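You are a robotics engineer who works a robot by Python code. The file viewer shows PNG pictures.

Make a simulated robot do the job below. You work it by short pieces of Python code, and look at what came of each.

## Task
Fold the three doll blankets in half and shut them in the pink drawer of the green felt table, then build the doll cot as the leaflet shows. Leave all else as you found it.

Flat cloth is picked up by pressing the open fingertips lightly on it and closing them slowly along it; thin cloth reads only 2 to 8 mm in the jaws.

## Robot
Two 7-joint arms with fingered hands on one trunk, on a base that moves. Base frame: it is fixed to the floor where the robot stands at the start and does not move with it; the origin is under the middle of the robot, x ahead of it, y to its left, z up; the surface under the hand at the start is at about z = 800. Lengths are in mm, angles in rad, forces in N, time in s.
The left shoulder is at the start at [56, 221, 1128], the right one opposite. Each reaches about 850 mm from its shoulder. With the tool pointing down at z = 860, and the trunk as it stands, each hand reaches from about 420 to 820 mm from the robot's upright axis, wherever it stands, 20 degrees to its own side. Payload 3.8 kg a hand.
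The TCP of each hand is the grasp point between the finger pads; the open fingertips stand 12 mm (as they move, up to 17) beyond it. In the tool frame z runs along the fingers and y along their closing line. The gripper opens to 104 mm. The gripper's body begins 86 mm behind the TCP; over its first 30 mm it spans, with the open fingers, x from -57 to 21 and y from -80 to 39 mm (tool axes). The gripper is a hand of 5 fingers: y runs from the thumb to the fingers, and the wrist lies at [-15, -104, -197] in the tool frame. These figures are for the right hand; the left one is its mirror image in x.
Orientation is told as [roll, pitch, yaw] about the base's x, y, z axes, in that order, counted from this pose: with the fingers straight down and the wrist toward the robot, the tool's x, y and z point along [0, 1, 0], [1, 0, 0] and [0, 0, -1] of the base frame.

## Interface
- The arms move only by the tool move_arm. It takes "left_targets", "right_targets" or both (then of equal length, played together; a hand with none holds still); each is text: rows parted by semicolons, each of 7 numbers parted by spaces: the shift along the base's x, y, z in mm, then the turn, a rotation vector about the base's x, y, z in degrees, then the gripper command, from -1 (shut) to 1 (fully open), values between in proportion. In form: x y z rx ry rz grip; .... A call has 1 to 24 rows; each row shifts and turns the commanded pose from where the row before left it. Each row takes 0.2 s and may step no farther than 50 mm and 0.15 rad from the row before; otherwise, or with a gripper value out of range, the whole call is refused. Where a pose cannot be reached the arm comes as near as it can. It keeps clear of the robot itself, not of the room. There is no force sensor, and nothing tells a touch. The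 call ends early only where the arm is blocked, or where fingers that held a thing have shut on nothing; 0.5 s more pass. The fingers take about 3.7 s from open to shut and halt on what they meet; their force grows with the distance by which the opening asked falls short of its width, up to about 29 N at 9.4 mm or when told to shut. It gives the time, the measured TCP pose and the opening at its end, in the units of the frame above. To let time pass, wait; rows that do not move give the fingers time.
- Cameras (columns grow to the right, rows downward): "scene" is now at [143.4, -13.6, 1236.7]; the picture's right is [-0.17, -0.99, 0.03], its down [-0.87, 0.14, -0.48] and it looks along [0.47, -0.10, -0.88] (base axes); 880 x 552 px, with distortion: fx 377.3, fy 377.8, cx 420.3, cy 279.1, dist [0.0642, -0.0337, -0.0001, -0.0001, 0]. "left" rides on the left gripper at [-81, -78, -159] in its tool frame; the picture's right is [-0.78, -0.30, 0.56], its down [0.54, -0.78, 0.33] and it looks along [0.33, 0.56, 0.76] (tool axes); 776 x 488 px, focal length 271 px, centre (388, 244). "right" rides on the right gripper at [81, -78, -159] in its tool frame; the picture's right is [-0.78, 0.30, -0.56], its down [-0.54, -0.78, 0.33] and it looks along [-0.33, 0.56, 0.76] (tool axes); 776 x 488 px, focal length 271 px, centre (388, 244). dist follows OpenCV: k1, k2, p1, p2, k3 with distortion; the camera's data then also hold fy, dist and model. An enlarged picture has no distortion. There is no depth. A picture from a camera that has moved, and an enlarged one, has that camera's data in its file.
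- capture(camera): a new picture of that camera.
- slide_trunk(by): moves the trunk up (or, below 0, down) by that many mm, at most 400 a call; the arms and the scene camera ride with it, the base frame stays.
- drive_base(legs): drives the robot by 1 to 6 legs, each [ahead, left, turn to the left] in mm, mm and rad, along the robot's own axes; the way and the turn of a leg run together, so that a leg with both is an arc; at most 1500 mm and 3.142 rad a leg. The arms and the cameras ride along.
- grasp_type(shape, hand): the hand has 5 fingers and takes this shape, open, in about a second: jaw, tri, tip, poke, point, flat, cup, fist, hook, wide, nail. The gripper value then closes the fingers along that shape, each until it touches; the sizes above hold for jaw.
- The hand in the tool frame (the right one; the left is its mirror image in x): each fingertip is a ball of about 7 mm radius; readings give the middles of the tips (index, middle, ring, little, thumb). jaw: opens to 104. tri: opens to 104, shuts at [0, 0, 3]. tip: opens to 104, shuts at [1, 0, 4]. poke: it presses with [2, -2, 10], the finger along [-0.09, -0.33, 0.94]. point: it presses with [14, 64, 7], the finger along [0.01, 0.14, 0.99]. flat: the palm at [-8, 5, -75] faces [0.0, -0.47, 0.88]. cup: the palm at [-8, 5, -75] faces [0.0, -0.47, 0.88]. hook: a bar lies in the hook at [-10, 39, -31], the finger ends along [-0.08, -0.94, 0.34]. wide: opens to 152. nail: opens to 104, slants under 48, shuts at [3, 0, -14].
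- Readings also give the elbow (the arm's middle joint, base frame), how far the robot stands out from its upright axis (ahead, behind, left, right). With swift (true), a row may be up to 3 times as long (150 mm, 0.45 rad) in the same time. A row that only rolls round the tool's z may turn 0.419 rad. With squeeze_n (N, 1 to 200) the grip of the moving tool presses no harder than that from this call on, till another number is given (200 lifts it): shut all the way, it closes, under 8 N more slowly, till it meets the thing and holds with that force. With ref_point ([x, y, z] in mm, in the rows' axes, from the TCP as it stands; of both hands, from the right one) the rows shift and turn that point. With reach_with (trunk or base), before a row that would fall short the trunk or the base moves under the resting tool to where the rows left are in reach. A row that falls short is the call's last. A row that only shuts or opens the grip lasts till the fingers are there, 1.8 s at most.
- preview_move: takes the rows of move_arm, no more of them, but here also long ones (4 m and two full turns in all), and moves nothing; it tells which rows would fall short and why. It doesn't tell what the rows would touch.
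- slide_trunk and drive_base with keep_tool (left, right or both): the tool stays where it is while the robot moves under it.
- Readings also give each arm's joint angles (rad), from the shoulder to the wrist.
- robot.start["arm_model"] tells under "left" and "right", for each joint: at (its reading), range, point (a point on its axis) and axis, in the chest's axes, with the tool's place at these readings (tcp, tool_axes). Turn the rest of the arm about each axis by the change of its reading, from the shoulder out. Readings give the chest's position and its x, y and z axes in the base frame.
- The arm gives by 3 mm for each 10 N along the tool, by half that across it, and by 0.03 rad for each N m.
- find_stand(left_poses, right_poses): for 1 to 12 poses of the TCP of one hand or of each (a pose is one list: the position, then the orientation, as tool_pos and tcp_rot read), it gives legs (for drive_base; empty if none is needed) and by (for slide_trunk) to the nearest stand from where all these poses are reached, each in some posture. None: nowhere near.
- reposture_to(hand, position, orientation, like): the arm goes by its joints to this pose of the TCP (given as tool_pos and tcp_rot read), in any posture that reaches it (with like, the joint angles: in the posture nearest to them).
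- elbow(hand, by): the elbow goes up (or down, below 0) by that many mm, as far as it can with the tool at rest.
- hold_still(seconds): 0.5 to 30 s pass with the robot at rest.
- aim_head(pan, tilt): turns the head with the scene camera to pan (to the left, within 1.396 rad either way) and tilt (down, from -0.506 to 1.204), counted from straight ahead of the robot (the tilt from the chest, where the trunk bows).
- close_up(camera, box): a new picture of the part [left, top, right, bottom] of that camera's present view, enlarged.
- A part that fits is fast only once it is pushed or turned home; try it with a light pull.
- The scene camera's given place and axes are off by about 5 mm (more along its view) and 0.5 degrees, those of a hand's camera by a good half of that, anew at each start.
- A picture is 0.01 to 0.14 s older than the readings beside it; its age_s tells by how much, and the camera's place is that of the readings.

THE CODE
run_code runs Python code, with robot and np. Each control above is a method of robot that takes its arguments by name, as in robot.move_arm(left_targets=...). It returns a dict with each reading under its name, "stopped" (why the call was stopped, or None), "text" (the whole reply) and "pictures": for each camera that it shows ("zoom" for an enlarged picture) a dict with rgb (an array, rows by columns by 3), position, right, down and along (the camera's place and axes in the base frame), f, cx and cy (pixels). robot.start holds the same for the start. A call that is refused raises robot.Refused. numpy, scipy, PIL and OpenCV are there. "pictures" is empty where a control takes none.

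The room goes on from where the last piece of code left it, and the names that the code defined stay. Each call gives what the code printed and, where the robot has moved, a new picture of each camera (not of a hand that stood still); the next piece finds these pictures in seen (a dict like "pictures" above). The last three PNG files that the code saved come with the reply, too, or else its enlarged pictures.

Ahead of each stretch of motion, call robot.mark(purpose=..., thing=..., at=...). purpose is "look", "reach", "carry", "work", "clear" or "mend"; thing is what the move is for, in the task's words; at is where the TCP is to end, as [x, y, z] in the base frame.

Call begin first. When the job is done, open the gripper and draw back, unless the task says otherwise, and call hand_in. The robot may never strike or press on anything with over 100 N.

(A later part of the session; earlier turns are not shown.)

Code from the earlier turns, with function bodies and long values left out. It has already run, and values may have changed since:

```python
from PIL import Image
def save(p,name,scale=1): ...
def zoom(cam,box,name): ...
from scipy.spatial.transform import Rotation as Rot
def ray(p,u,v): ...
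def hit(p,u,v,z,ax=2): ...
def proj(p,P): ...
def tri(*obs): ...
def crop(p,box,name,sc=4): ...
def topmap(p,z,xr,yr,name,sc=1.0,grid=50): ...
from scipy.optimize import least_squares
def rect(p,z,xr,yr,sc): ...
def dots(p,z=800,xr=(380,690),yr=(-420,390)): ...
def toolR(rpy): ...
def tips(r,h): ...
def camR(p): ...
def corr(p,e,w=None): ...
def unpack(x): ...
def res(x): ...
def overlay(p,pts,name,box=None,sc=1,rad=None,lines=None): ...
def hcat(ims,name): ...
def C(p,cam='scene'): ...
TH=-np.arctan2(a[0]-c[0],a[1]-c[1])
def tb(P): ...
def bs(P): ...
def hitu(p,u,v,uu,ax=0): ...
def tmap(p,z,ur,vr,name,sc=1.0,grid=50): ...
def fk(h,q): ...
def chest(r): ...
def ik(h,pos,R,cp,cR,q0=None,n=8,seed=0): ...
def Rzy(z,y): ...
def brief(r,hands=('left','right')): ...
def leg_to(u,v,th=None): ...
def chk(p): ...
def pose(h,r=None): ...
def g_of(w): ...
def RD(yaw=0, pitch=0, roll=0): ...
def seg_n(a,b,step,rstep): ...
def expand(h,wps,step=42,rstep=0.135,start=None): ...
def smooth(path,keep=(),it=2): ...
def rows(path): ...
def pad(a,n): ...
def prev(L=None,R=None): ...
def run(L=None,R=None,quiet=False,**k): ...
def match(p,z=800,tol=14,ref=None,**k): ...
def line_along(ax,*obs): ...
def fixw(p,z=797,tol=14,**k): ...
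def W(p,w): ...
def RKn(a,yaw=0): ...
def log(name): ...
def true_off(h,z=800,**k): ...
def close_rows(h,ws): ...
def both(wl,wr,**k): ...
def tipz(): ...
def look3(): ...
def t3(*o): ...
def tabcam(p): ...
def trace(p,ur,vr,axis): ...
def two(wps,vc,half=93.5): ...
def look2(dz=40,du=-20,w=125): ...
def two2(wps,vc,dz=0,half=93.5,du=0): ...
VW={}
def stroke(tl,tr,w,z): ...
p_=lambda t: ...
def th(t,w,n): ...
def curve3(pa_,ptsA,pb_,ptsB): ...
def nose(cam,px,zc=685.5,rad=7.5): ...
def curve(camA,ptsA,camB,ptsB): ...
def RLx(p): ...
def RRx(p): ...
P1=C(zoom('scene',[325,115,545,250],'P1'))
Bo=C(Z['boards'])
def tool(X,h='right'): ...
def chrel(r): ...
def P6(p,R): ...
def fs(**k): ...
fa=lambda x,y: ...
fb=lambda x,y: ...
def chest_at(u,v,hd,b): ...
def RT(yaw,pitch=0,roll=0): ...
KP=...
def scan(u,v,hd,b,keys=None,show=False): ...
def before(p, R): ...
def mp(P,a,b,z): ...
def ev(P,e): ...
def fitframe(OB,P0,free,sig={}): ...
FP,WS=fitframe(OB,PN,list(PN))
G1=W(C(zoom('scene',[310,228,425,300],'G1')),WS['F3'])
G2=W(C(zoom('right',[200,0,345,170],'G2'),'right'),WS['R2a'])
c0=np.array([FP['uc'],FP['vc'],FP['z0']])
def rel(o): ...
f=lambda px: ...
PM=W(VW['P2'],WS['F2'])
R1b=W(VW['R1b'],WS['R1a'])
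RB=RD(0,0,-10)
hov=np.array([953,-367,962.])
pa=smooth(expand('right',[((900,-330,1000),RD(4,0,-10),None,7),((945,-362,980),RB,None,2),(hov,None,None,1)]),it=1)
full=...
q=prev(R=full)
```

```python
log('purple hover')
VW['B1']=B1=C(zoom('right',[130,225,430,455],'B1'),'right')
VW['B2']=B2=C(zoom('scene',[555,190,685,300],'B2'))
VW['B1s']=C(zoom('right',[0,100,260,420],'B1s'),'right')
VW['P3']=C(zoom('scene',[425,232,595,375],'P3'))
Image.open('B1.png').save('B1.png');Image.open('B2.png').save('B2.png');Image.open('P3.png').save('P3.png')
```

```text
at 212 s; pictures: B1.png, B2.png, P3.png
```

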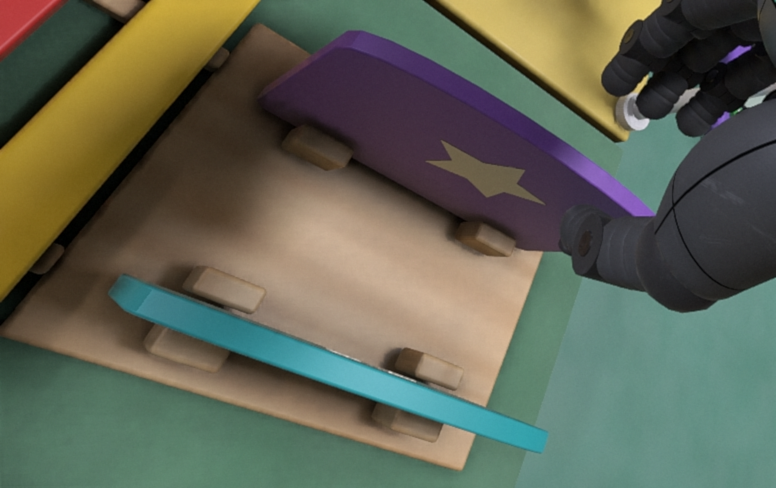

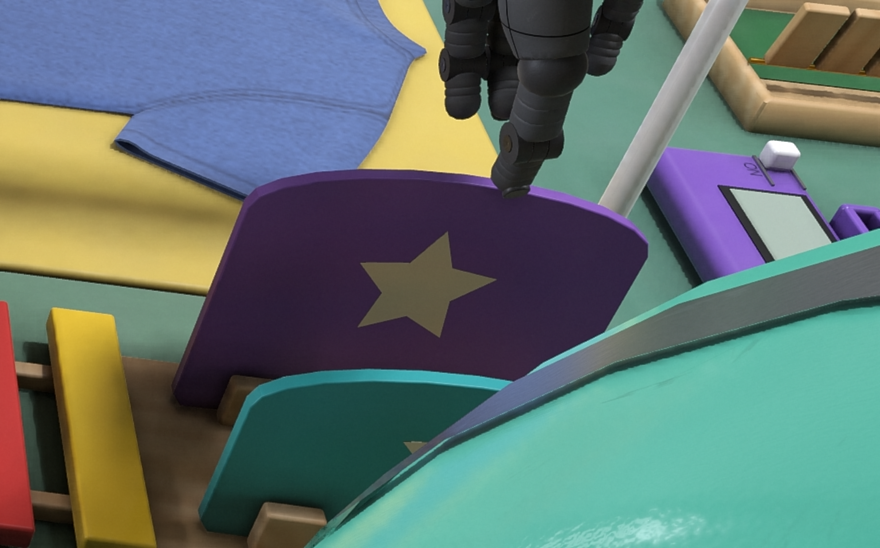

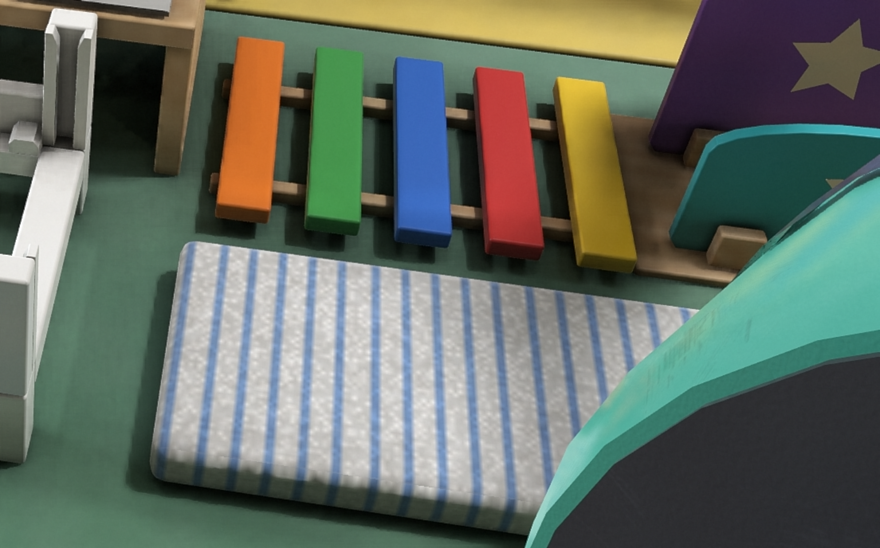

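```python
B2w=W(B2,WS['F3']);P3=W(VW['P3'],WS['F3'])
S_=dict(top=((448,231),(525,170)),right=((496,280),(545,204)),br=((441,337),(490,198)),bl=((357,327),(425,161)),left=((360,262),(441,141)))
for k,(a,b) in S_.items(): print(k,t3((B2w,*a),(B1,*b)))
print('shoulder L front',t3((B2w,249,204),(B1,335,44)),'bottom L front',t3((B2w,176,392),(B1,261,98)))
uu=951
print('outline',[hitu(B2w,*p,uu).round(1).tolist()[1:] for p in[(249,204),(262,194),(440,181),(648,249),(176,392),(180,404)]])
print('teal L',t3((B2w,247,402),(B1,126,312)),'teal bottom L',t3((B2w,201,517),(B1,108,294)))
for z in(870,875,880): print(z,[tb(hit(B1,*p,z)).round(1).tolist()[:2] for p in[(132,313),(153,289),(541,453),(548,432)]])
print('teal top mid',[tb(hit(B1,*p,893)).round(1).tolist()[:2] for p in[(330,386),(340,356)]])
Bs=VW['B1s'];cr3=C(seen['right'],'right')
print('yellow far L',t3((P3,558,78),(cr3,194,201)),'far R',t3((P3,604,81),(cr3,224,221)),'near L',t3((P3,584,257),(cr3,12,381)),'near R',t3((P3,637,262),(cr3,66,398)))
print('red far L',t3((P3,477,68),(cr3,134,162)),'far R',t3((P3,523,72),(cr3,171,185)),'blue far L',t3((P3,397,58),(cr3,64,114)),'far R',t3((P3,443,62),(cr3,106,143)))
```

```text
top (array([ 948.2, -367.9,  916.3]), array([0., 0.]))
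right (array([ 948.7, -396.4,  894.6]), array([0., 0.]))
br (array([ 949. , -387.1,  861.8]), array([0.9, 0.9]))
bl (array([ 948.5, -350.7,  861.7]), array([0.7, 0.7]))
left (array([ 947.6, -339.5,  896.1]), array([0.6, 0.6]))
shoulder L front (array([ 948.4, -285.2,  917.7]), array([0., 0.])) bottom L front (array([ 951.2, -287.8,  810.6]), array([1., 1.]))
outline [[-286.2, 916.0], [-289.8, 921.7], [-356.9, 938.0], [-449.6, 917.4], [-286.8, 811.0], [-290.6, 804.3]]
teal L (array([ 864.7, -285.9,  876.9]), array([2., 2.])) teal bottom L (array([ 864.9, -286.6,  812. ]), array([1.2, 1.2]))
870 [[864.1, -290.2], [871.3, -291.0], [864.0, -457.2], [871.9, -457.5]]
875 [[864.3, -289.5], [871.4, -290.3], [864.2, -453.0], [872.0, -453.2]]
880 [[864.5, -288.8], [871.5, -289.6], [864.5, -448.7], [872.0, -449.0]]
teal top mid [[863.8, -346.8], [872.0, -345.1]]
yellow far L (array([ 992.1, -233.1,  818.8]), array([1., 1.])) far R (array([ 991.2, -261.5,  821.3]), array([1.9, 1.9])) near L (array([ 834.3, -233. ,  815.9]), array([0., 0.])) near R (array([ 833.4, -260.7,  818.3]), array([0.1, 0.1]))
red far L (array([ 992. , -182.9,  818.4]), array([1.3, 1.3])) far R (array([ 993. , -211.8,  819. ]), array([1.5, 1.5])) blue far L (array([ 994.3, -133.1,  816.5]), array([1.4, 1.4])) far R (array([ 992.6, -161.9,  818.8]), array([1.8, 1.8]))
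at 212 s; pictures: none, as the robot has not moved
```

```python
gp=np.array([953.2,-366,911.])
r=run(R=expand('right',[((953.2,-366.5,935),RB,g_of(32),1),(gp+[0,0,6],None,g_of(26),1),(gp,None,g_of(20),1),(None,None,-1,1),(None,None,-1,1)]),squeeze_n=200)
print(r['right_fingertips'])
B1=C(zoom('right',[200,215,460,420],'B1'),'right')
```

```text
t 215.4 stopped None base [125.2, -71.2, 0.763] tb [132.2 -57.1]
right uvz [ 953.3 -365.4  910.6] rot [-0.173, 0.004, -0.106] w 0.0 q [0.738, 1.726, -1.258, 1.08, 1.536, -0.546, 0.412] elb [ 546. -366. 1238.]
  err right [ 0.1  0.6 -0.4] [0.1 0.2 0.2]
[[5.6, 6.2, 3.2], [-10.2, 5.7, 4.1], [-28.5, 6.8, 0.0], [-43.1, 4.6, -12.5], [0.1, -10.4, 2.6]]
at 215 s; pictures: scene, right, B1.png
```

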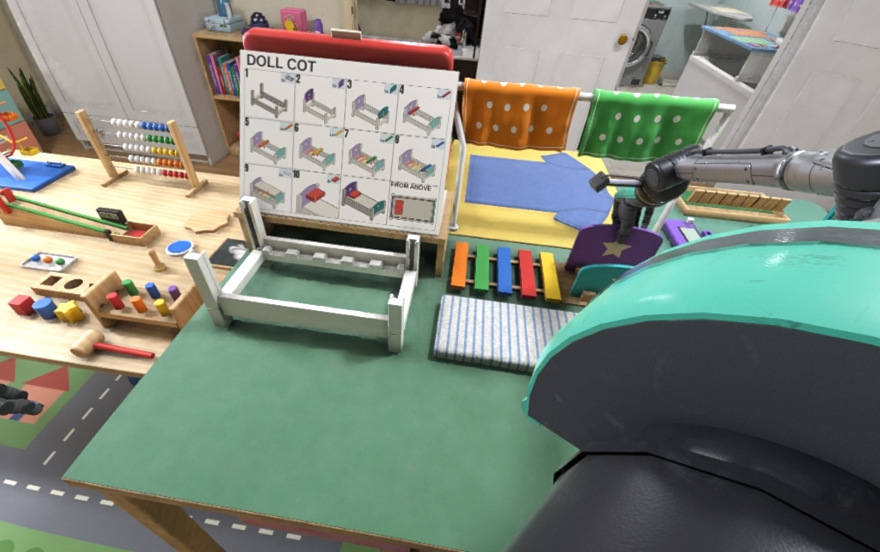

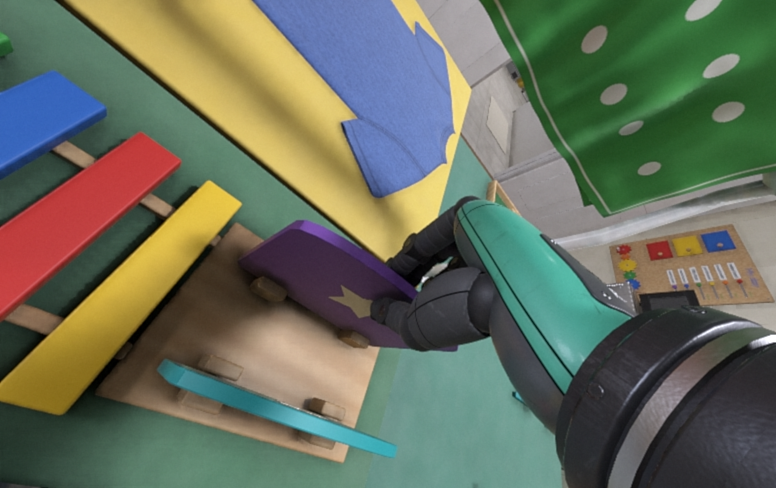

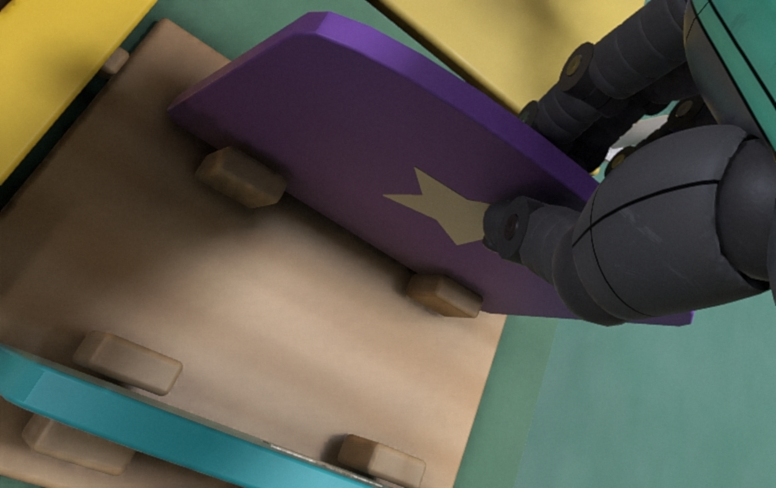

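```python
VW['Bg']=B1
robot.mark(purpose='carry',thing='purple headboard',at=bs([753,386,956]).tolist())
r=run(R=expand('right',[(gp+[0,0,10],None,-1,1),(gp+[0,0,30],None,-1,1),(gp+[0,0,60],None,-1,1)],start=(gp,RB)))
print(r['right_fingertips'])
B1=C(zoom('right',[200,215,460,420],'B1'),'right')
B2=C(zoom('scene',[555,170,685,280],'B2'))
```

```text
t 216.6 stopped None base [125.2, -71.2, 0.763] tb [132.2 -57.1]
right uvz [ 953.1 -366.   971.7] rot [-0.173, 0.0, -0.113] w 0.0 q [0.773, 1.819, -1.164, 1.147, 1.534, -0.672, 0.375] elb [ 533. -377. 1261.]
  err right [-0.1 -0.   0.7] [ 0.1 -0.  -0.2]
[[7.0, 8.0, 3.9], [-9.7, 6.1, 3.6], [-26.8, 4.2, 0.4], [-41.7, 2.9, -12.6], [3.6, -8.8, 3.2]]
at 217 s; pictures: scene, right, B1.png, B2.png
```

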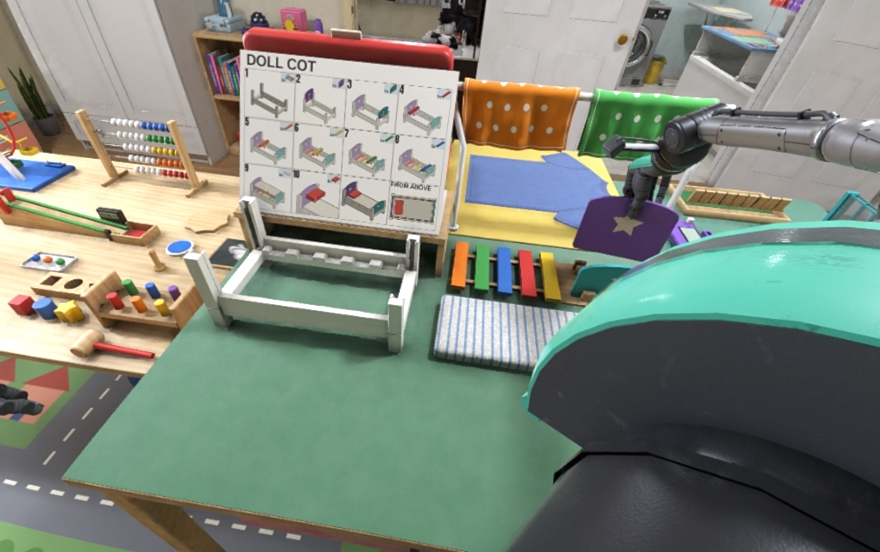

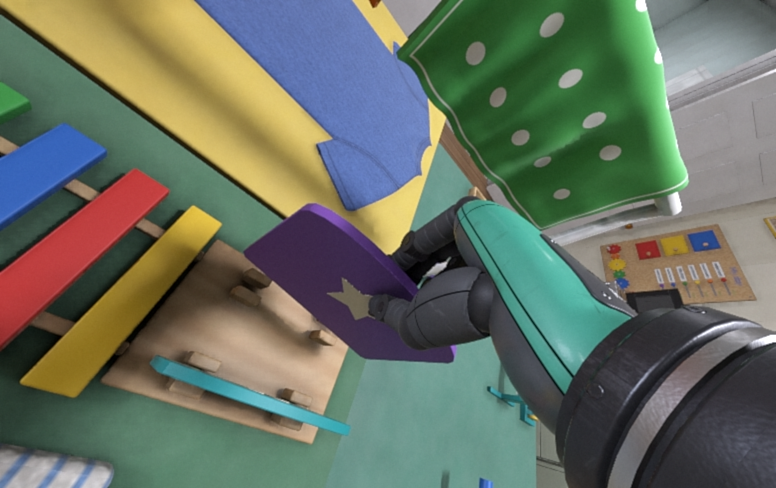

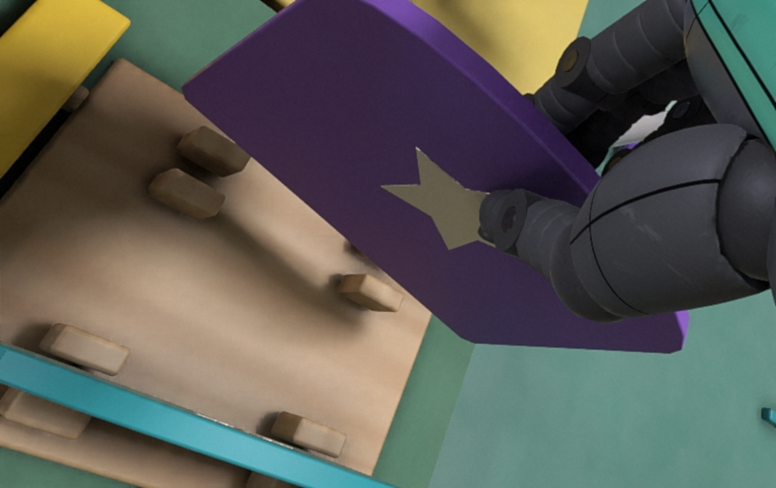

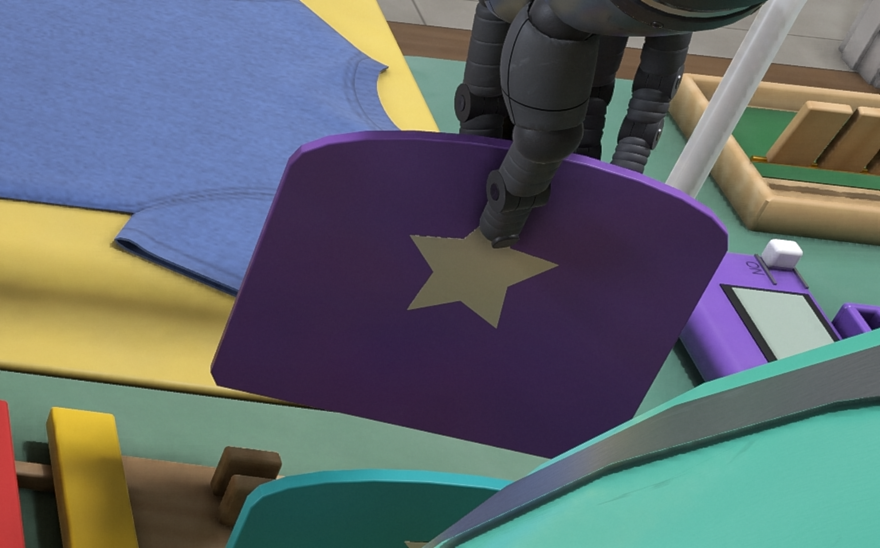

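```python
def board_model(Hs,hc,rs=30):
    M={'sL':(82,0,Hs),'sR':(-82,0,Hs),'bL':(82,0,6),'bR':(-82,0,6),'cL':(78,0,0),'cR':(-78,0,0)}
    for k,a in dict(top=90,left=18,right=162,bl=-54,br=234).items(): M[k]=(rs*np.cos(np.radians(a)),0,hc+rs*np.sin(np.radians(a)))
    return {k:np.array([v[1],v[0],v[2]],float) for k,v in M.items()}   # (t,w,h)
BMp=board_model(112.5,81.5)
def fitbody(M,obs,p0,R0,pr=(50,30)):
    def un(x): return np.array(p0)+x[:3],Rot.from_rotvec(np.radians(x[3:])).as_matrix()@R0
    def f(x):
        p,R=un(x);return np.r_[np.concatenate([proj(c,bs(p+R@(M[k] if isinstance(k,str) else np.array(k))))-np.array([a,b]) for c,L in obs for k,a,b in L]),x[:3]/pr[0],x[3:]/pr[1]]
    so=least_squares(f,np.zeros(6),loss='soft_l1',f_scale=2);p,R=un(so.x);e=so.fun[:-6].reshape(-1,2)
    print('fit',p.round(1),Rot.from_matrix(R).as_euler('xyz',degrees=True).round(2),'res',np.linalg.norm(e,axis=1).round(1));return p,R
B2w=W(B2,WS['F3'])
pb,Rb=fitbody(BMp,[(B1,[('left',416,147),('bl',380,186),('br',448,250),('bL',182,91),('sR',682,350),('bR',472,343)]),(B2w,[('left',410,235),('bl',407,310),('br',497,328),('right',558,265),('sL',289,163),('sR',727,243),('bL',211,372),('cL',217,386)])],[949,-368,865],np.eye(3))
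ph,Rh=pose('right');print('in hand',(Rh.T@(pb-ph)).round(1))
```

```text
fit [ 945.2 -366.3  865.3] [-0.68  1.65 -9.79] res [0.7 0.9 2.1 7.2 5.7 1.5 0.9 0.2 0.8 1.7 1.5 2.  5.1 4.1]
in hand [ 18.   -7.9 104.8]
at 217 s; pictures: none, as the robot has not moved
```

```python
def inhand(pb,Rb):
    ph,Rh=pose('right');return Rh.T@(pb-ph),Rh.T@Rb
def hand_for(pb,Rb,IH):
    R=Rb@IH[1].T;return np.array(pb,float)-R@IH[0],R
Rz=lambda a:Rot.from_euler('z',a,degrees=True).as_matrix()
IH=inhand(pb,Rb)
way=[((925,-345,900),-6),((880,-300,930),5),((815,-190,950),28),((772,-40,965),54),((755,150,977),78),((753.5,310,981),88),((753.5,362,980),90),((753.5,381.8,978),90)]
pa=smooth(expand('right',[(*hand_for(p,Rz(a),IH),-1) for p,a in way],step=44),it=1)
print(len(pa),pa[-1][0])
q=prev(R=pa+expand('right',[(*hand_for((753.5,381.8,847),Rz(90),IH),-1,1)],start=pa[-1][:2])[1:])
if 'every row is in reach' in q['text']:
    r=run(R=pa);print(r['right_fingertips'])
```

```text
24 [ 753.13   386.456 1084.549]
right hand would fall short: row 24 (row 24: the arm is stretched; short by 11.0 mm and 0.0 rad; the last pose is in reach with the trunk moved by -150.0 mm; with reach_with the robot looks for a place from which the rows are in reach)
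right fingertips at the last pose, as now bent (base frame): [[784.0, 310.0, 948.0], [800.0, 309.0, 951.0], [817.0, 308.0, 958.0], [830.0, 307.0, 973.0], [789.0, 293.0, 950.0]]
at 217 s; pictures: scene
```

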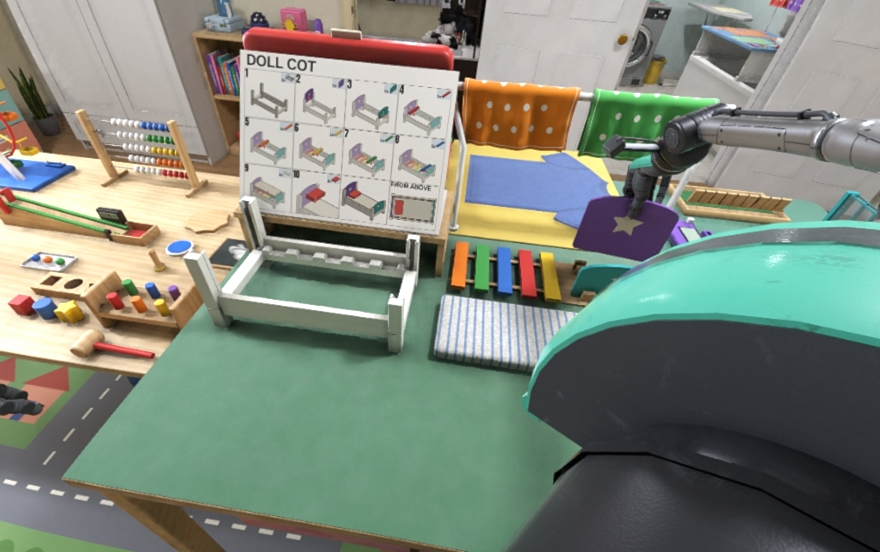

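```python
KP['purple set']=hand_for((753.5,381.8,847),Rz(90),IH);KP['purple hover']=hand_for((753.5,381.8,978),Rz(90),IH)
KP['yellow pick']=([880,-247,816],RT(90,0,-8));KP['red pick']=([880,-197,816],RT(90,0,-8))
for v0 in(-57,-20,10,40):
    cp,cR=chest_at(132,v0,50,85)
    print(v0,[(k,float(o[0]),float(o[2][3])) for k in('purple set','purple hover','yellow pick','red pick','teal pick','pil set','matt pick','pil pick') for o in[ik('right',*KP[k],cp,cR,n=2,q0=[1.2,.5,-1,1,.5,-1.2,1.])[0]]])
```

```text
-57 [('purple set', 3.2, 0.19), ('purple hover', 2.2, 0.19), ('yellow pick', 0.0, 0.61), ('red pick', 0.0, 0.78), ('teal pick', 0.0, 1.41), ('pil set', 0.0, 0.59), ('matt pick', 0.0, 2.1), ('pil pick', 0.0, 1.85)]
-20 [('purple set', 0.0, 0.72), ('purple hover', 0.0, 0.73), ('yellow pick', 0.0, 0.35), ('red pick', 0.0, 0.67), ('teal pick', 0.0, 1.32), ('pil set', 0.0, 0.94), ('matt pick', 0.0, 2.1), ('pil pick', 0.0, 1.75)]
10 [('purple set', 0.0, 0.93), ('purple hover', 0.0, 0.94), ('yellow pick', 6.0, 0.19), ('red pick', 0.0, 0.52), ('teal pick', 0.0, 1.23), ('pil set', 0.0, 1.12), ('matt pick', 0.0, 2.08), ('pil pick', 0.0, 1.65)]
40 [('purple set', 0.0, 1.08), ('purple hover', 0.0, 1.09), ('yellow pick', 14.2, 0.19), ('red pick', 1.0, 0.19), ('teal pick', 0.0, 1.12), ('pil set', 0.0, 1.28), ('matt pick', 0.0, 2.05), ('pil pick', 0.0, 1.55)]
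at 217 s; pictures: none, as the robot has not moved
```

```python
r=robot.drive_base(legs=[leg_to(132,-22,TH+np.radians(50))],keep_tool='left');brief(r)
way=[((925,-315,900),-6),((880,-275,930),6),((815,-175,950),29),((772,-35,965),55),((755,150,977),78),((753.5,310,981),88),((753.5,362,980),90),((753.5,381.8,978),90)]
pa=smooth(expand('right',[(*hand_for(p,Rz(a),IH),-1) for p,a in way],step=44),it=1)
q=prev(R=pa+expand('right',[(*hand_for((753.5,381.8,845),Rz(90),IH),-1,1)],start=pa[-1][:2])[1:])
if 'every row is in reach' in q['text'] and not r['stopped']:
    r=run(R=pa);print(r['right_fingertips'])
```

```text
t 218.1 stopped None base [130.4, -34.2, 0.763] tb [133.4 -19.7]
left uvz [364.4 451.3 900.4] rot [-0.002, -0.431, -0.197] w 81.9 q [1.419, 1.087, -1.833, 1.785, 2.513, -0.197, -1.244] elb [-103.  420. 1176.]
right uvz [ 952.4 -332.5  971.3] rot [-0.173, 0.0, -0.113] w 0.0 q [0.771, 1.819, -1.164, 1.147, 1.534, -0.672, 0.377] elb [ 533. -343. 1261.]
every row is in reach
right fingertips at the last pose, as now bent (base frame): [[784.0, 310.0, 947.0], [801.0, 309.0, 950.0], [817.0, 308.0, 956.0], [828.0, 306.0, 971.0], [789.0, 293.0, 948.0]]
t 223.3 stopped None base [130.4, -34.2, 0.763] tb [133.4 -19.7]
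right uvz [ 752.9  387.4 1084.7] rot [-0.166, -0.026, 1.628] w 0.0 q [1.504, 0.401, -0.88, 0.717, 1.299, -1.251, -0.744] elb [ 574.   12. 1199.]
  err right [-0.3  1.   0.2] [-0.2 -0.  -0. ]
[[5.1, 7.1, 4.5], [-10.6, 6.6, 4.3], [-27.4, 4.7, -0.3], [-42.8, 4.2, -12.1], [-0.6, -10.3, 2.6]]
at 223 s; pictures: scene, right
```

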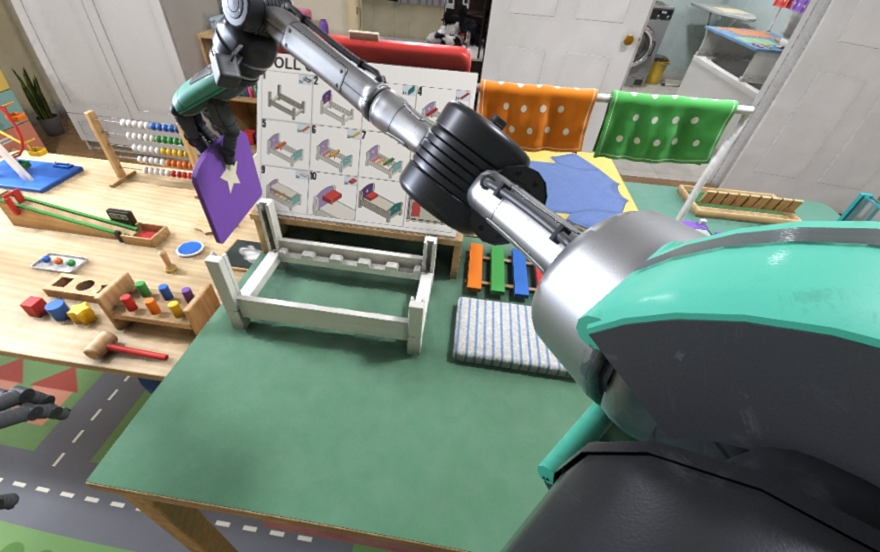

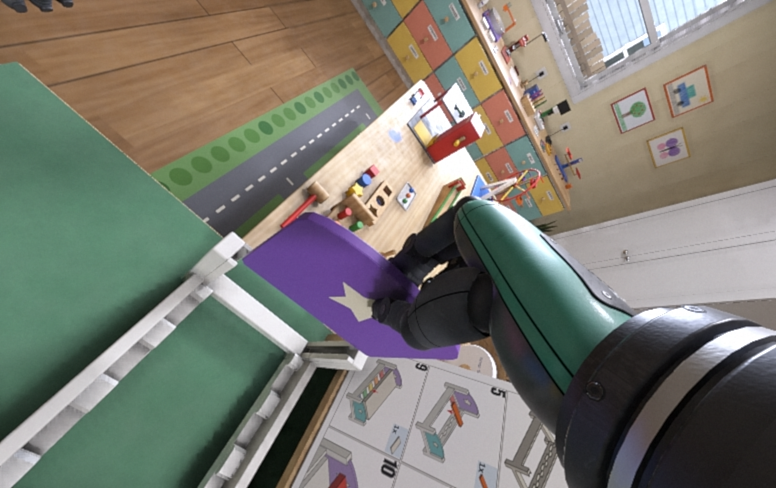

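```python
VW['Hr']=Hr=C(zoom('right',[175,200,475,390],'Hr'),'right')
VW['Hs']=Hs=C(zoom('scene',[170,125,330,340],'Hs'))
pl=C(robot.capture(camera='left')['pictures']['left'],'left');k=proj(pl,bs([700,387,990]));print(k,tb(pl['position']))
VW['Hl']=Hl=C(zoom('left',[int(k[0]-75),int(max(k[1]-70,0)),int(k[0]+105),int(k[1]+115)],'Hl'),'left')
```

```text
[361.22   95.106] [ 222.318  382.732 1013.176]
at 223 s; pictures: Hr.png, Hs.png, Hl.png
```

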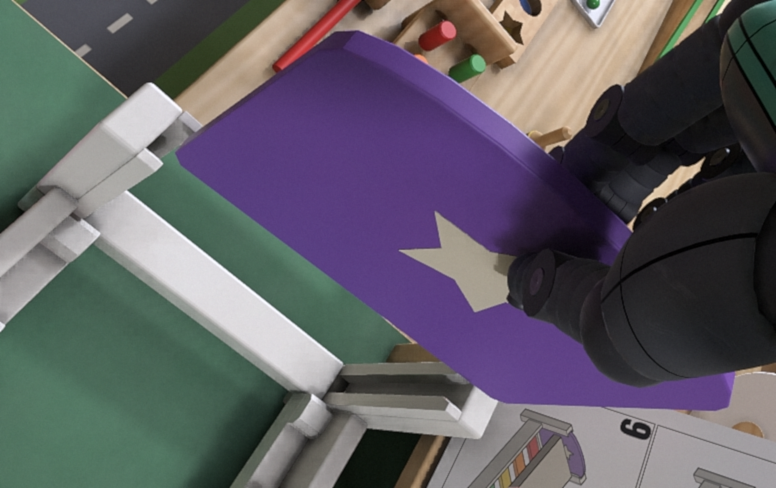

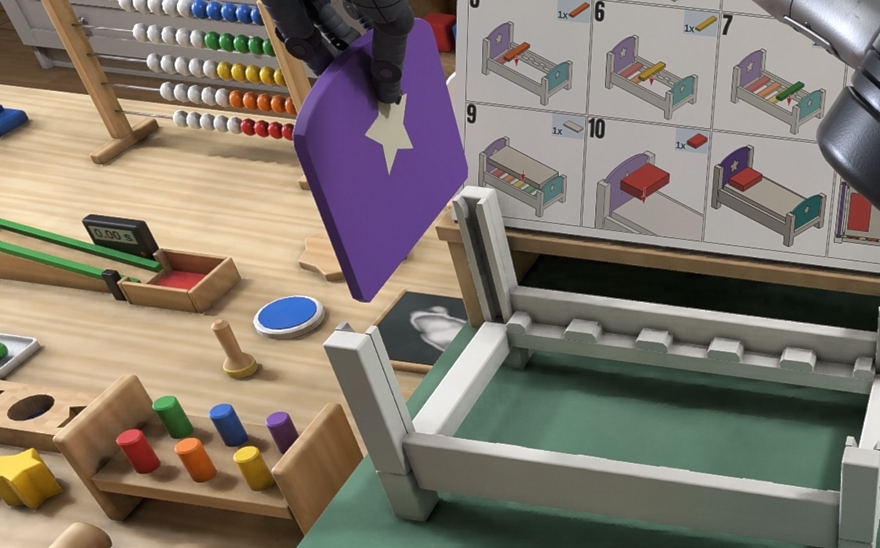

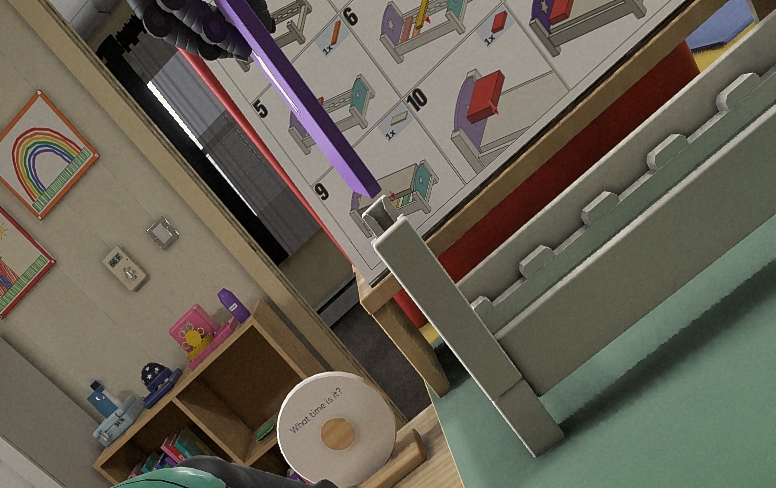

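```python
Hr1=C(zoom('right',[185,222,285,297],'Hr1'),'right')
Hr2=C(zoom('right',[285,315,385,390],'Hr2'),'right')
Hs1=C(zoom('scene',[195,185,295,275],'Hs1'))
```

```text
at 223 s; pictures: Hr1.png, Hr2.png, Hs1.png
```

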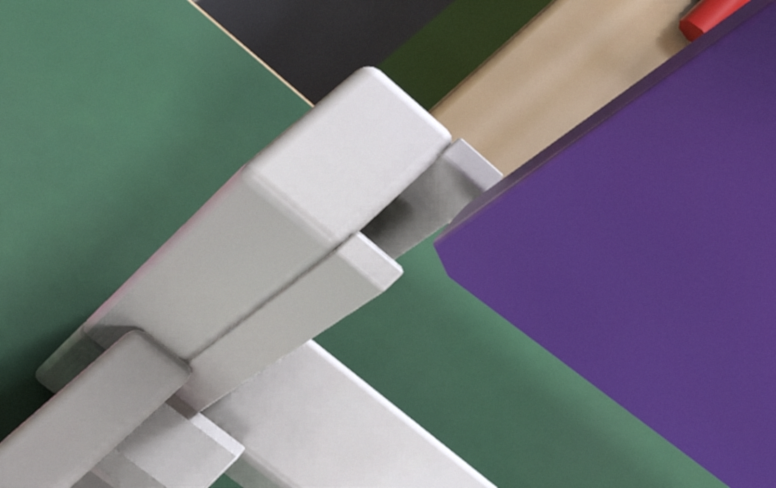

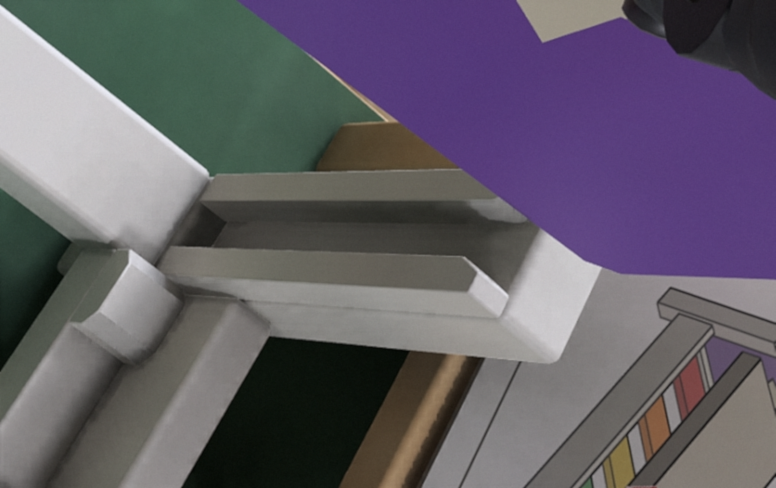

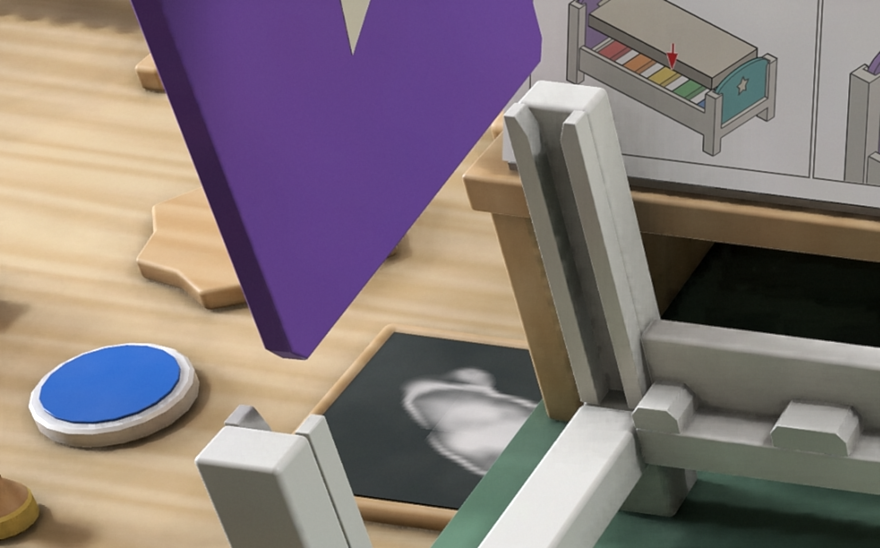

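```python
def bmodel(S):
    M={'sL':(S['wb'],0,S['Hs']),'sR':(-S['wb'],0,S['Hs']),'bL':(S['wb'],0,S['ch']),'bR':(-S['wb'],0,S['ch']),'cL':(S['wb']-S['cw'],0,0),'cR':(-S['wb']+S['cw'],0,0)}
    for k in list(M): M[k+'b']=(M[k][0],S['tk'],M[k][2])
    for k,a in dict(top=90,left=18,right=162,bl=-54,br=234).items(): M[k]=(S['rs']*np.cos(np.radians(a)),0,S['hc']+S['rs']*np.sin(np.radians(a)))
    return {k:np.array([v[1],v[0],v[2]],float) for k,v in M.items()}
def joint(groups,model,S0_,free,p0,R0,P=None,sig=None):
    """groups: list of lists of (cam,[(frame expr,x,y)],[(body key,x,y)])"""
    P=P or FP;n=len(groups);sig=sig or [1]*n
    def un(x):
        S=dict(S0_);S.update({k:S0_[k]+x[6+6*n+i] for i,k in enumerate(free)})
        return np.array(p0)+x[:3],Rot.from_rotvec(np.radians(x[3:6])).as_matrix()@R0,x[6:6+6*n].reshape(n,6),S
    def f(x,show=False):
        p,R,ws,S=un(x);M=model(S);o=[]
        for g,w,s in zip(groups,ws,sig):
            for c,fr,bo in g:
                c=W(c,w);sc=max(1,c['f']/np.linalg.norm(bs(p)-c['position'])/2.5)
                e1=[(proj(c,ev(P,e))-[a,b]) for e,a,b in fr];e2=[(proj(c,bs(p+R@M[k]))-[a,b]) for k,a,b in bo]
                if show: print('  fr',np.round([np.linalg.norm(e) for e in e1],1),'body',np.round([np.linalg.norm(e) for e in e2],1))
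                o+=[e/sc for e in e1+e2]
            o.append(w/(np.array([3,3,3,.4,.4,.4])*s))
        o.append(x[6+6*n:]/2);o.append(x[:6]/50)
        return np.concatenate(o)
    so=least_squares(f,np.zeros(6+6*n+len(free)),loss='soft_l1',f_scale=1.5);f(so.x,True);p,R,ws,S=un(so.x)
    for w in ws: print('  cam',tb(w[:3]).round(1),tb(w[3:]).round(2))
    print('pose',p.round(1),Rot.from_matrix(R).as_euler('xyz',degrees=True).round(2),{k:round(float(S[k]),1) for k in free});return p,R,ws,S
SP=dict(wb=82,Hs=112.5,ch=5,cw=4,tk=9,rs=30,hc=81.5)
gR=[(Hr1,[('-Do,Lh-pw,zt',243,168),('-Do,Lh+pw,zt',368,64),('-Db,Lh+pw,zt',455,136),('-Db,Lh-pw,zt',334,250),('-Dc,Lh-pw,zt',385,291),('-Dc,Lh-pw+ct,zt',404,271),('-Dc,Lh+pw,zt',504,176),('-Dc,Lh-pw,zs',200,412)],[('bL',435,247),('cL',449,277)]),
(Hr2,[('Do,Lh-pw,zt',555,365),('Do,Lh+pw,zt',603,266),('Dc,Lh-pw,zt',468,293),('Dc,Lh-pw+ct,zt',478,268),('Db,Lh-pw,zt',499,318),('Dc,Lh-pw,zs',157,268),('Dc,Lh+pw,zs',213,176)],[('cR',586,261),('bR',622,273),('br',543,43)]),
(Hr,[],[('left',435,211),('bl',398,251),('br',474,311),('sR',727,407)])]
gS=[(Hs1,[('Do,Lh+pw,zt',535,81),('Do,Lh-pw,zt',608,88),('Dc,Lh+pw,zt',504,116),('Dc,Lh-pw,zt',577,123),('-Do,Lh+pw,zt',195,461),('-Do,Lh-pw,zt',278,471),('-Db,Lh+pw,zt',225,425),('-Dc,Lh-pw,zt',325,417)],[('bL',295,353),('cL',306,360),('bLb',264,346),('cR',540,62),('bR',541,36),('bl',353,55)]),
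(Hs,[('-Do,Lh+pw,0',398,518),('-Do,Lh-pw,0',425,522),('-Do,-Lh+pw,zf',843,462),('-Db,-Lh+pw,zf',846,446)],[('left',365,135),('bl',391,173),('br',412,146),('right',406,93),('sL',310,137),('sLb',295,135)])]
gL=[(Hl,[('-Do,Lh+pw,zt',374,246),('-Do,Lh-pw,zt',405,219),('-Do,Lh+pw,0',537,459),('-Do,Lh-pw,0',565,438),('-Do,Lh+pw,zs',499,400),('-Do,Lh-pw,zs',527,378),('Do,Lh-pw,zt',386,194)],[('cL',383,192),('cLb',371,200)])]
pb,Rb,ws,SP2=joint([gR,gS,gL],bmodel,SP,list(SP),[753,382,978],Rz(90))
```

```text
fr [4.6 5.1 3.9 2.4 4.2 3.3 3.9 3.8] body [2.6 2.8]
  fr [ 1.1 24.9  2.4  4.8  2.4  5.4  2.2] body [2.  1.7 2.1]
  fr [] body [1.3 1.4 1.1 6.5]
  fr [2.7 2.8 0.8 3.3 2.  0.5 1.9 1.4] body [3.4 2.7 0.9 0.4 2.7 1. ]
  fr [2.  0.7 1.1 1.6] body [0.7 2.7 2.4 0.8 3.7 3.7]
  fr [1.1 1.8 1.1 2.2 5.  2.8 1.1] body [2.1 0.7]
  cam [ 3.9 -2.1  4.9] [-0.46  0.65  0.38]
  cam [1.9 1.  1.2] [-0.08 -0.11 -0.01]
  cam [-0.5 -2.1  1.1] [-0.04 -0.27  0.51]
pose [759.  380.6 980.6] [-0.19 -0.32 93.45] {'wb': 81.7, 'Hs': 115.0, 'ch': 6.0, 'cw': 3.7, 'tk': 8.2, 'rs': 30.1, 'hc': 80.9}
at 223 s; pictures: none, as the robot has not moved
```

```python
SP=SP2
def move_body(pb,Rb,targets,grip=-1,**k):
    IH=inhand(pb,Rb);return expand('right',[(*hand_for(p,R,IH),grip,n) for p,R,n in targets],**k)
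vH=FP['vc']+FP['Lh']-SP['tk']/2
r=run(R=move_body(pb,Rb,[((FP['uc'],vH,968),Rz(90),2)]));print(r['right_fingertips'])
Hr1=C(zoom('right',[205,222,305,297],'Hr1'),'right')
Hr2=C(zoom('right',[295,312,395,387],'Hr2'),'right')
Hl=C(zoom('left',[335,75,425,150],'Hl'),'left')
```

```text
t 224.3 stopped None base [130.4, -34.2, 0.763] tb [133.4 -19.7]
right uvz [ 748.3  389.5 1072.1] rot [-0.166, -0.026, 1.569] w 0.0 q [1.461, 0.429, -0.894, 0.806, 1.258, -1.216, -0.632] elb [ 577.    4. 1187.]
  err right [ 0.2 -0.3  0. ] [ 0.3 -0.2  0.1]
[[5.1, 7.1, 4.5], [-10.6, 6.6, 4.3], [-27.4, 4.7, -0.3], [-43.1, 3.2, -13.4], [-0.6, -10.3, 2.6]]
at 224 s; pictures: scene, right, Hr1.png, Hr2.png, Hl.png
```

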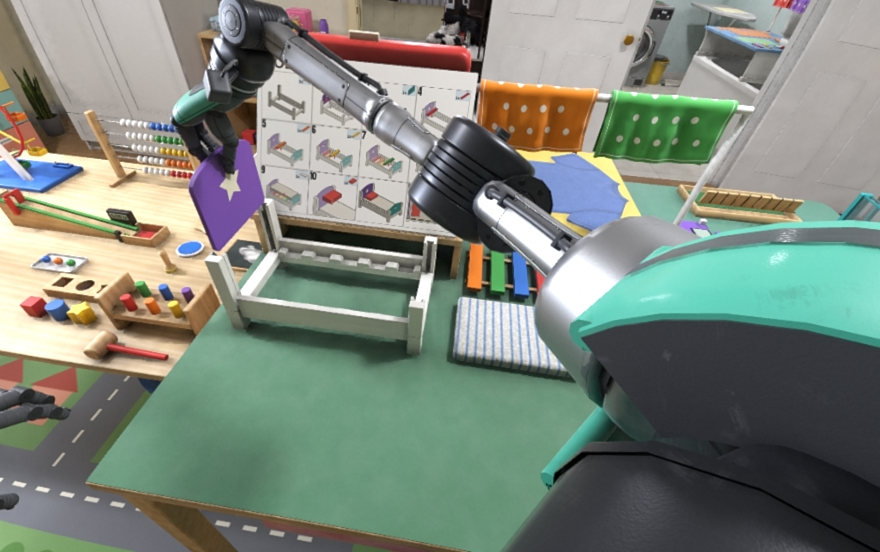

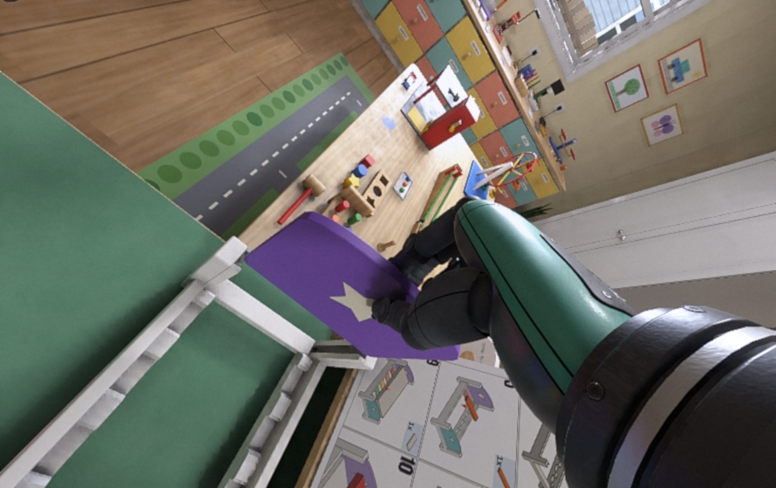

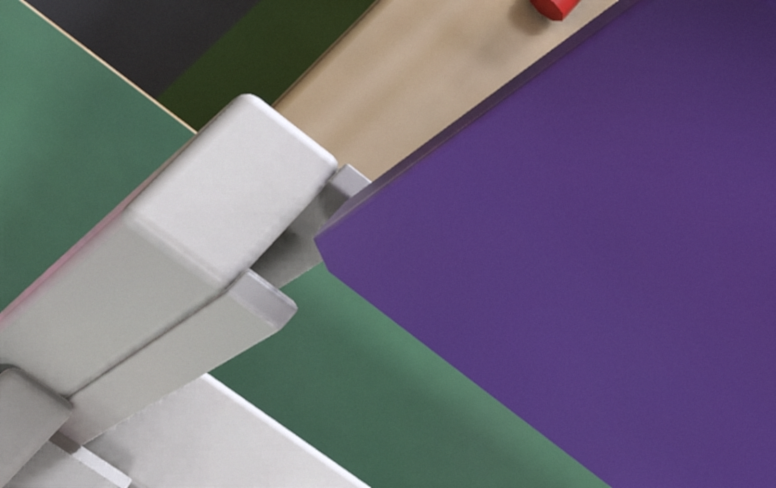

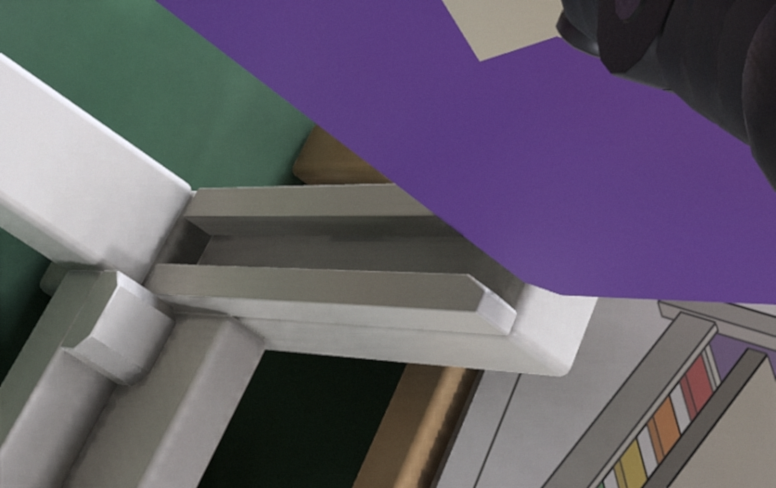

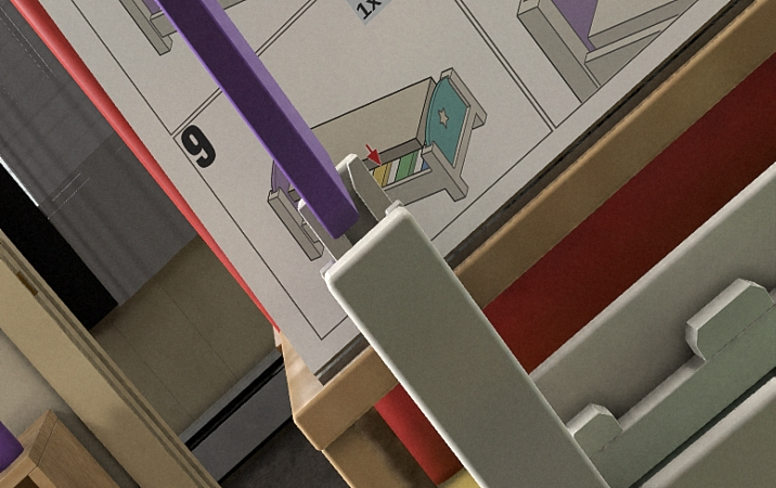

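```python
Hs1=C(zoom('scene',[195,185,295,275],'Hs1'))
gR=[(Hr1,[('-Do,Lh-pw,zt',126,209),('-Do,Lh+pw,zt',245,90),('-Db,Lh+pw,zt',340,162),('-Db,Lh-pw,zt',221,290),('-Dc,Lh-pw,zt',277,330),('-Dc,Lh-pw+ct,zt',298,307),('-Dc,Lh-pw,zs',83,447)],[('bL',314,239),('cL',329,268)]),
(Hr2,[('Do,Lh-pw,zt',565,378),('Dc,Lh-pw,zt',474,311),('Dc,Lh-pw+ct,zt',485,285),('Db,Lh-pw,zt',507,335),('Dc,Lh-pw,zs',145,285),('Dc,Lh+pw,zs',196,189)],[('cR',523,282),('bR',559,294),('br',480,61)])]
gL=[(Hl,[('-Do,Lh+pw,zt',324,279),('-Do,Lh-pw,zt',403,207),('Do,Lh-pw,zt',355,152),('Do,Lh+pw,zt',298,203)],[('cL',359,219),('cLb',336,238)])]
pb,Rb,ws,_=joint([gR,gL],bmodel,SP,[],[753,382,968],Rz(90))
```

```text
fr [6.2 4.5 3.6 4.6 4.  3.9 6.2] body [2.6 3.7]
  fr [2.5 2.  5.7 2.  4.4 2.4] body [0.6 0.9 1. ]
  fr [1.  0.8 1.6 0.7] body [2.1 4.8]
  cam [ 3.5 -1.6  4.2] [-0.57  0.5   0.21]
  cam [-0.5 -2.5 -0.5] [-0.18 -0.37  0.53]
pose [755.  382.6 967.3] [-0.7  -0.56 89.16] {}
at 224 s; pictures: Hs1.png
```

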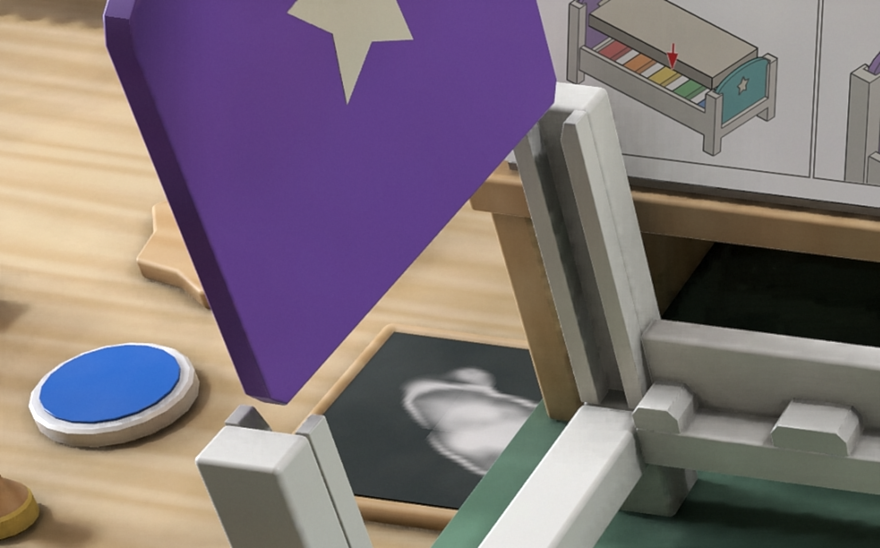

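```python
robot.mark(purpose='work',thing='purple headboard',at=bs([748,389,953]).tolist())
Rt=Rot.from_euler('xyz',[-0.3,-0.2,89.7],degrees=True).as_matrix()
IH=inhand(pb,Rb)
pa=move_body(pb,Rb,[((753.9,382.1,963),Rt,1),((753.9,382.1,955),Rt,1),((753.9,382.1,935),Rt,2)])
r=run(R=pa);print(r['right_fingertips'])
Hs1=C(zoom('scene',[195,185,295,275],'Hs1'))
Hl=C(zoom('left',[325,55,445,165],'Hl'),'left')
```

```text
t 226.3 stopped None base [130.4, -34.2, 0.763] tb [133.4 -19.7]
right uvz [ 747.4  389.8 1039.3] rot [-0.157, -0.018, 1.576] w 0.0 q [1.41, 0.424, -0.89, 0.796, 1.255, -1.18, -0.658] elb [ 575.    5. 1173.]
  err right [-0.5  0.2 -0.5] [-0.2  0.1 -0.1]
[[5.9, 6.4, 4.4], [-10.6, 6.6, 4.3], [-27.4, 4.7, -0.3], [-43.0, 2.7, -12.1], [0.7, -10.2, 2.7]]
at 226 s; pictures: scene, right, Hs1.png, Hl.png
```

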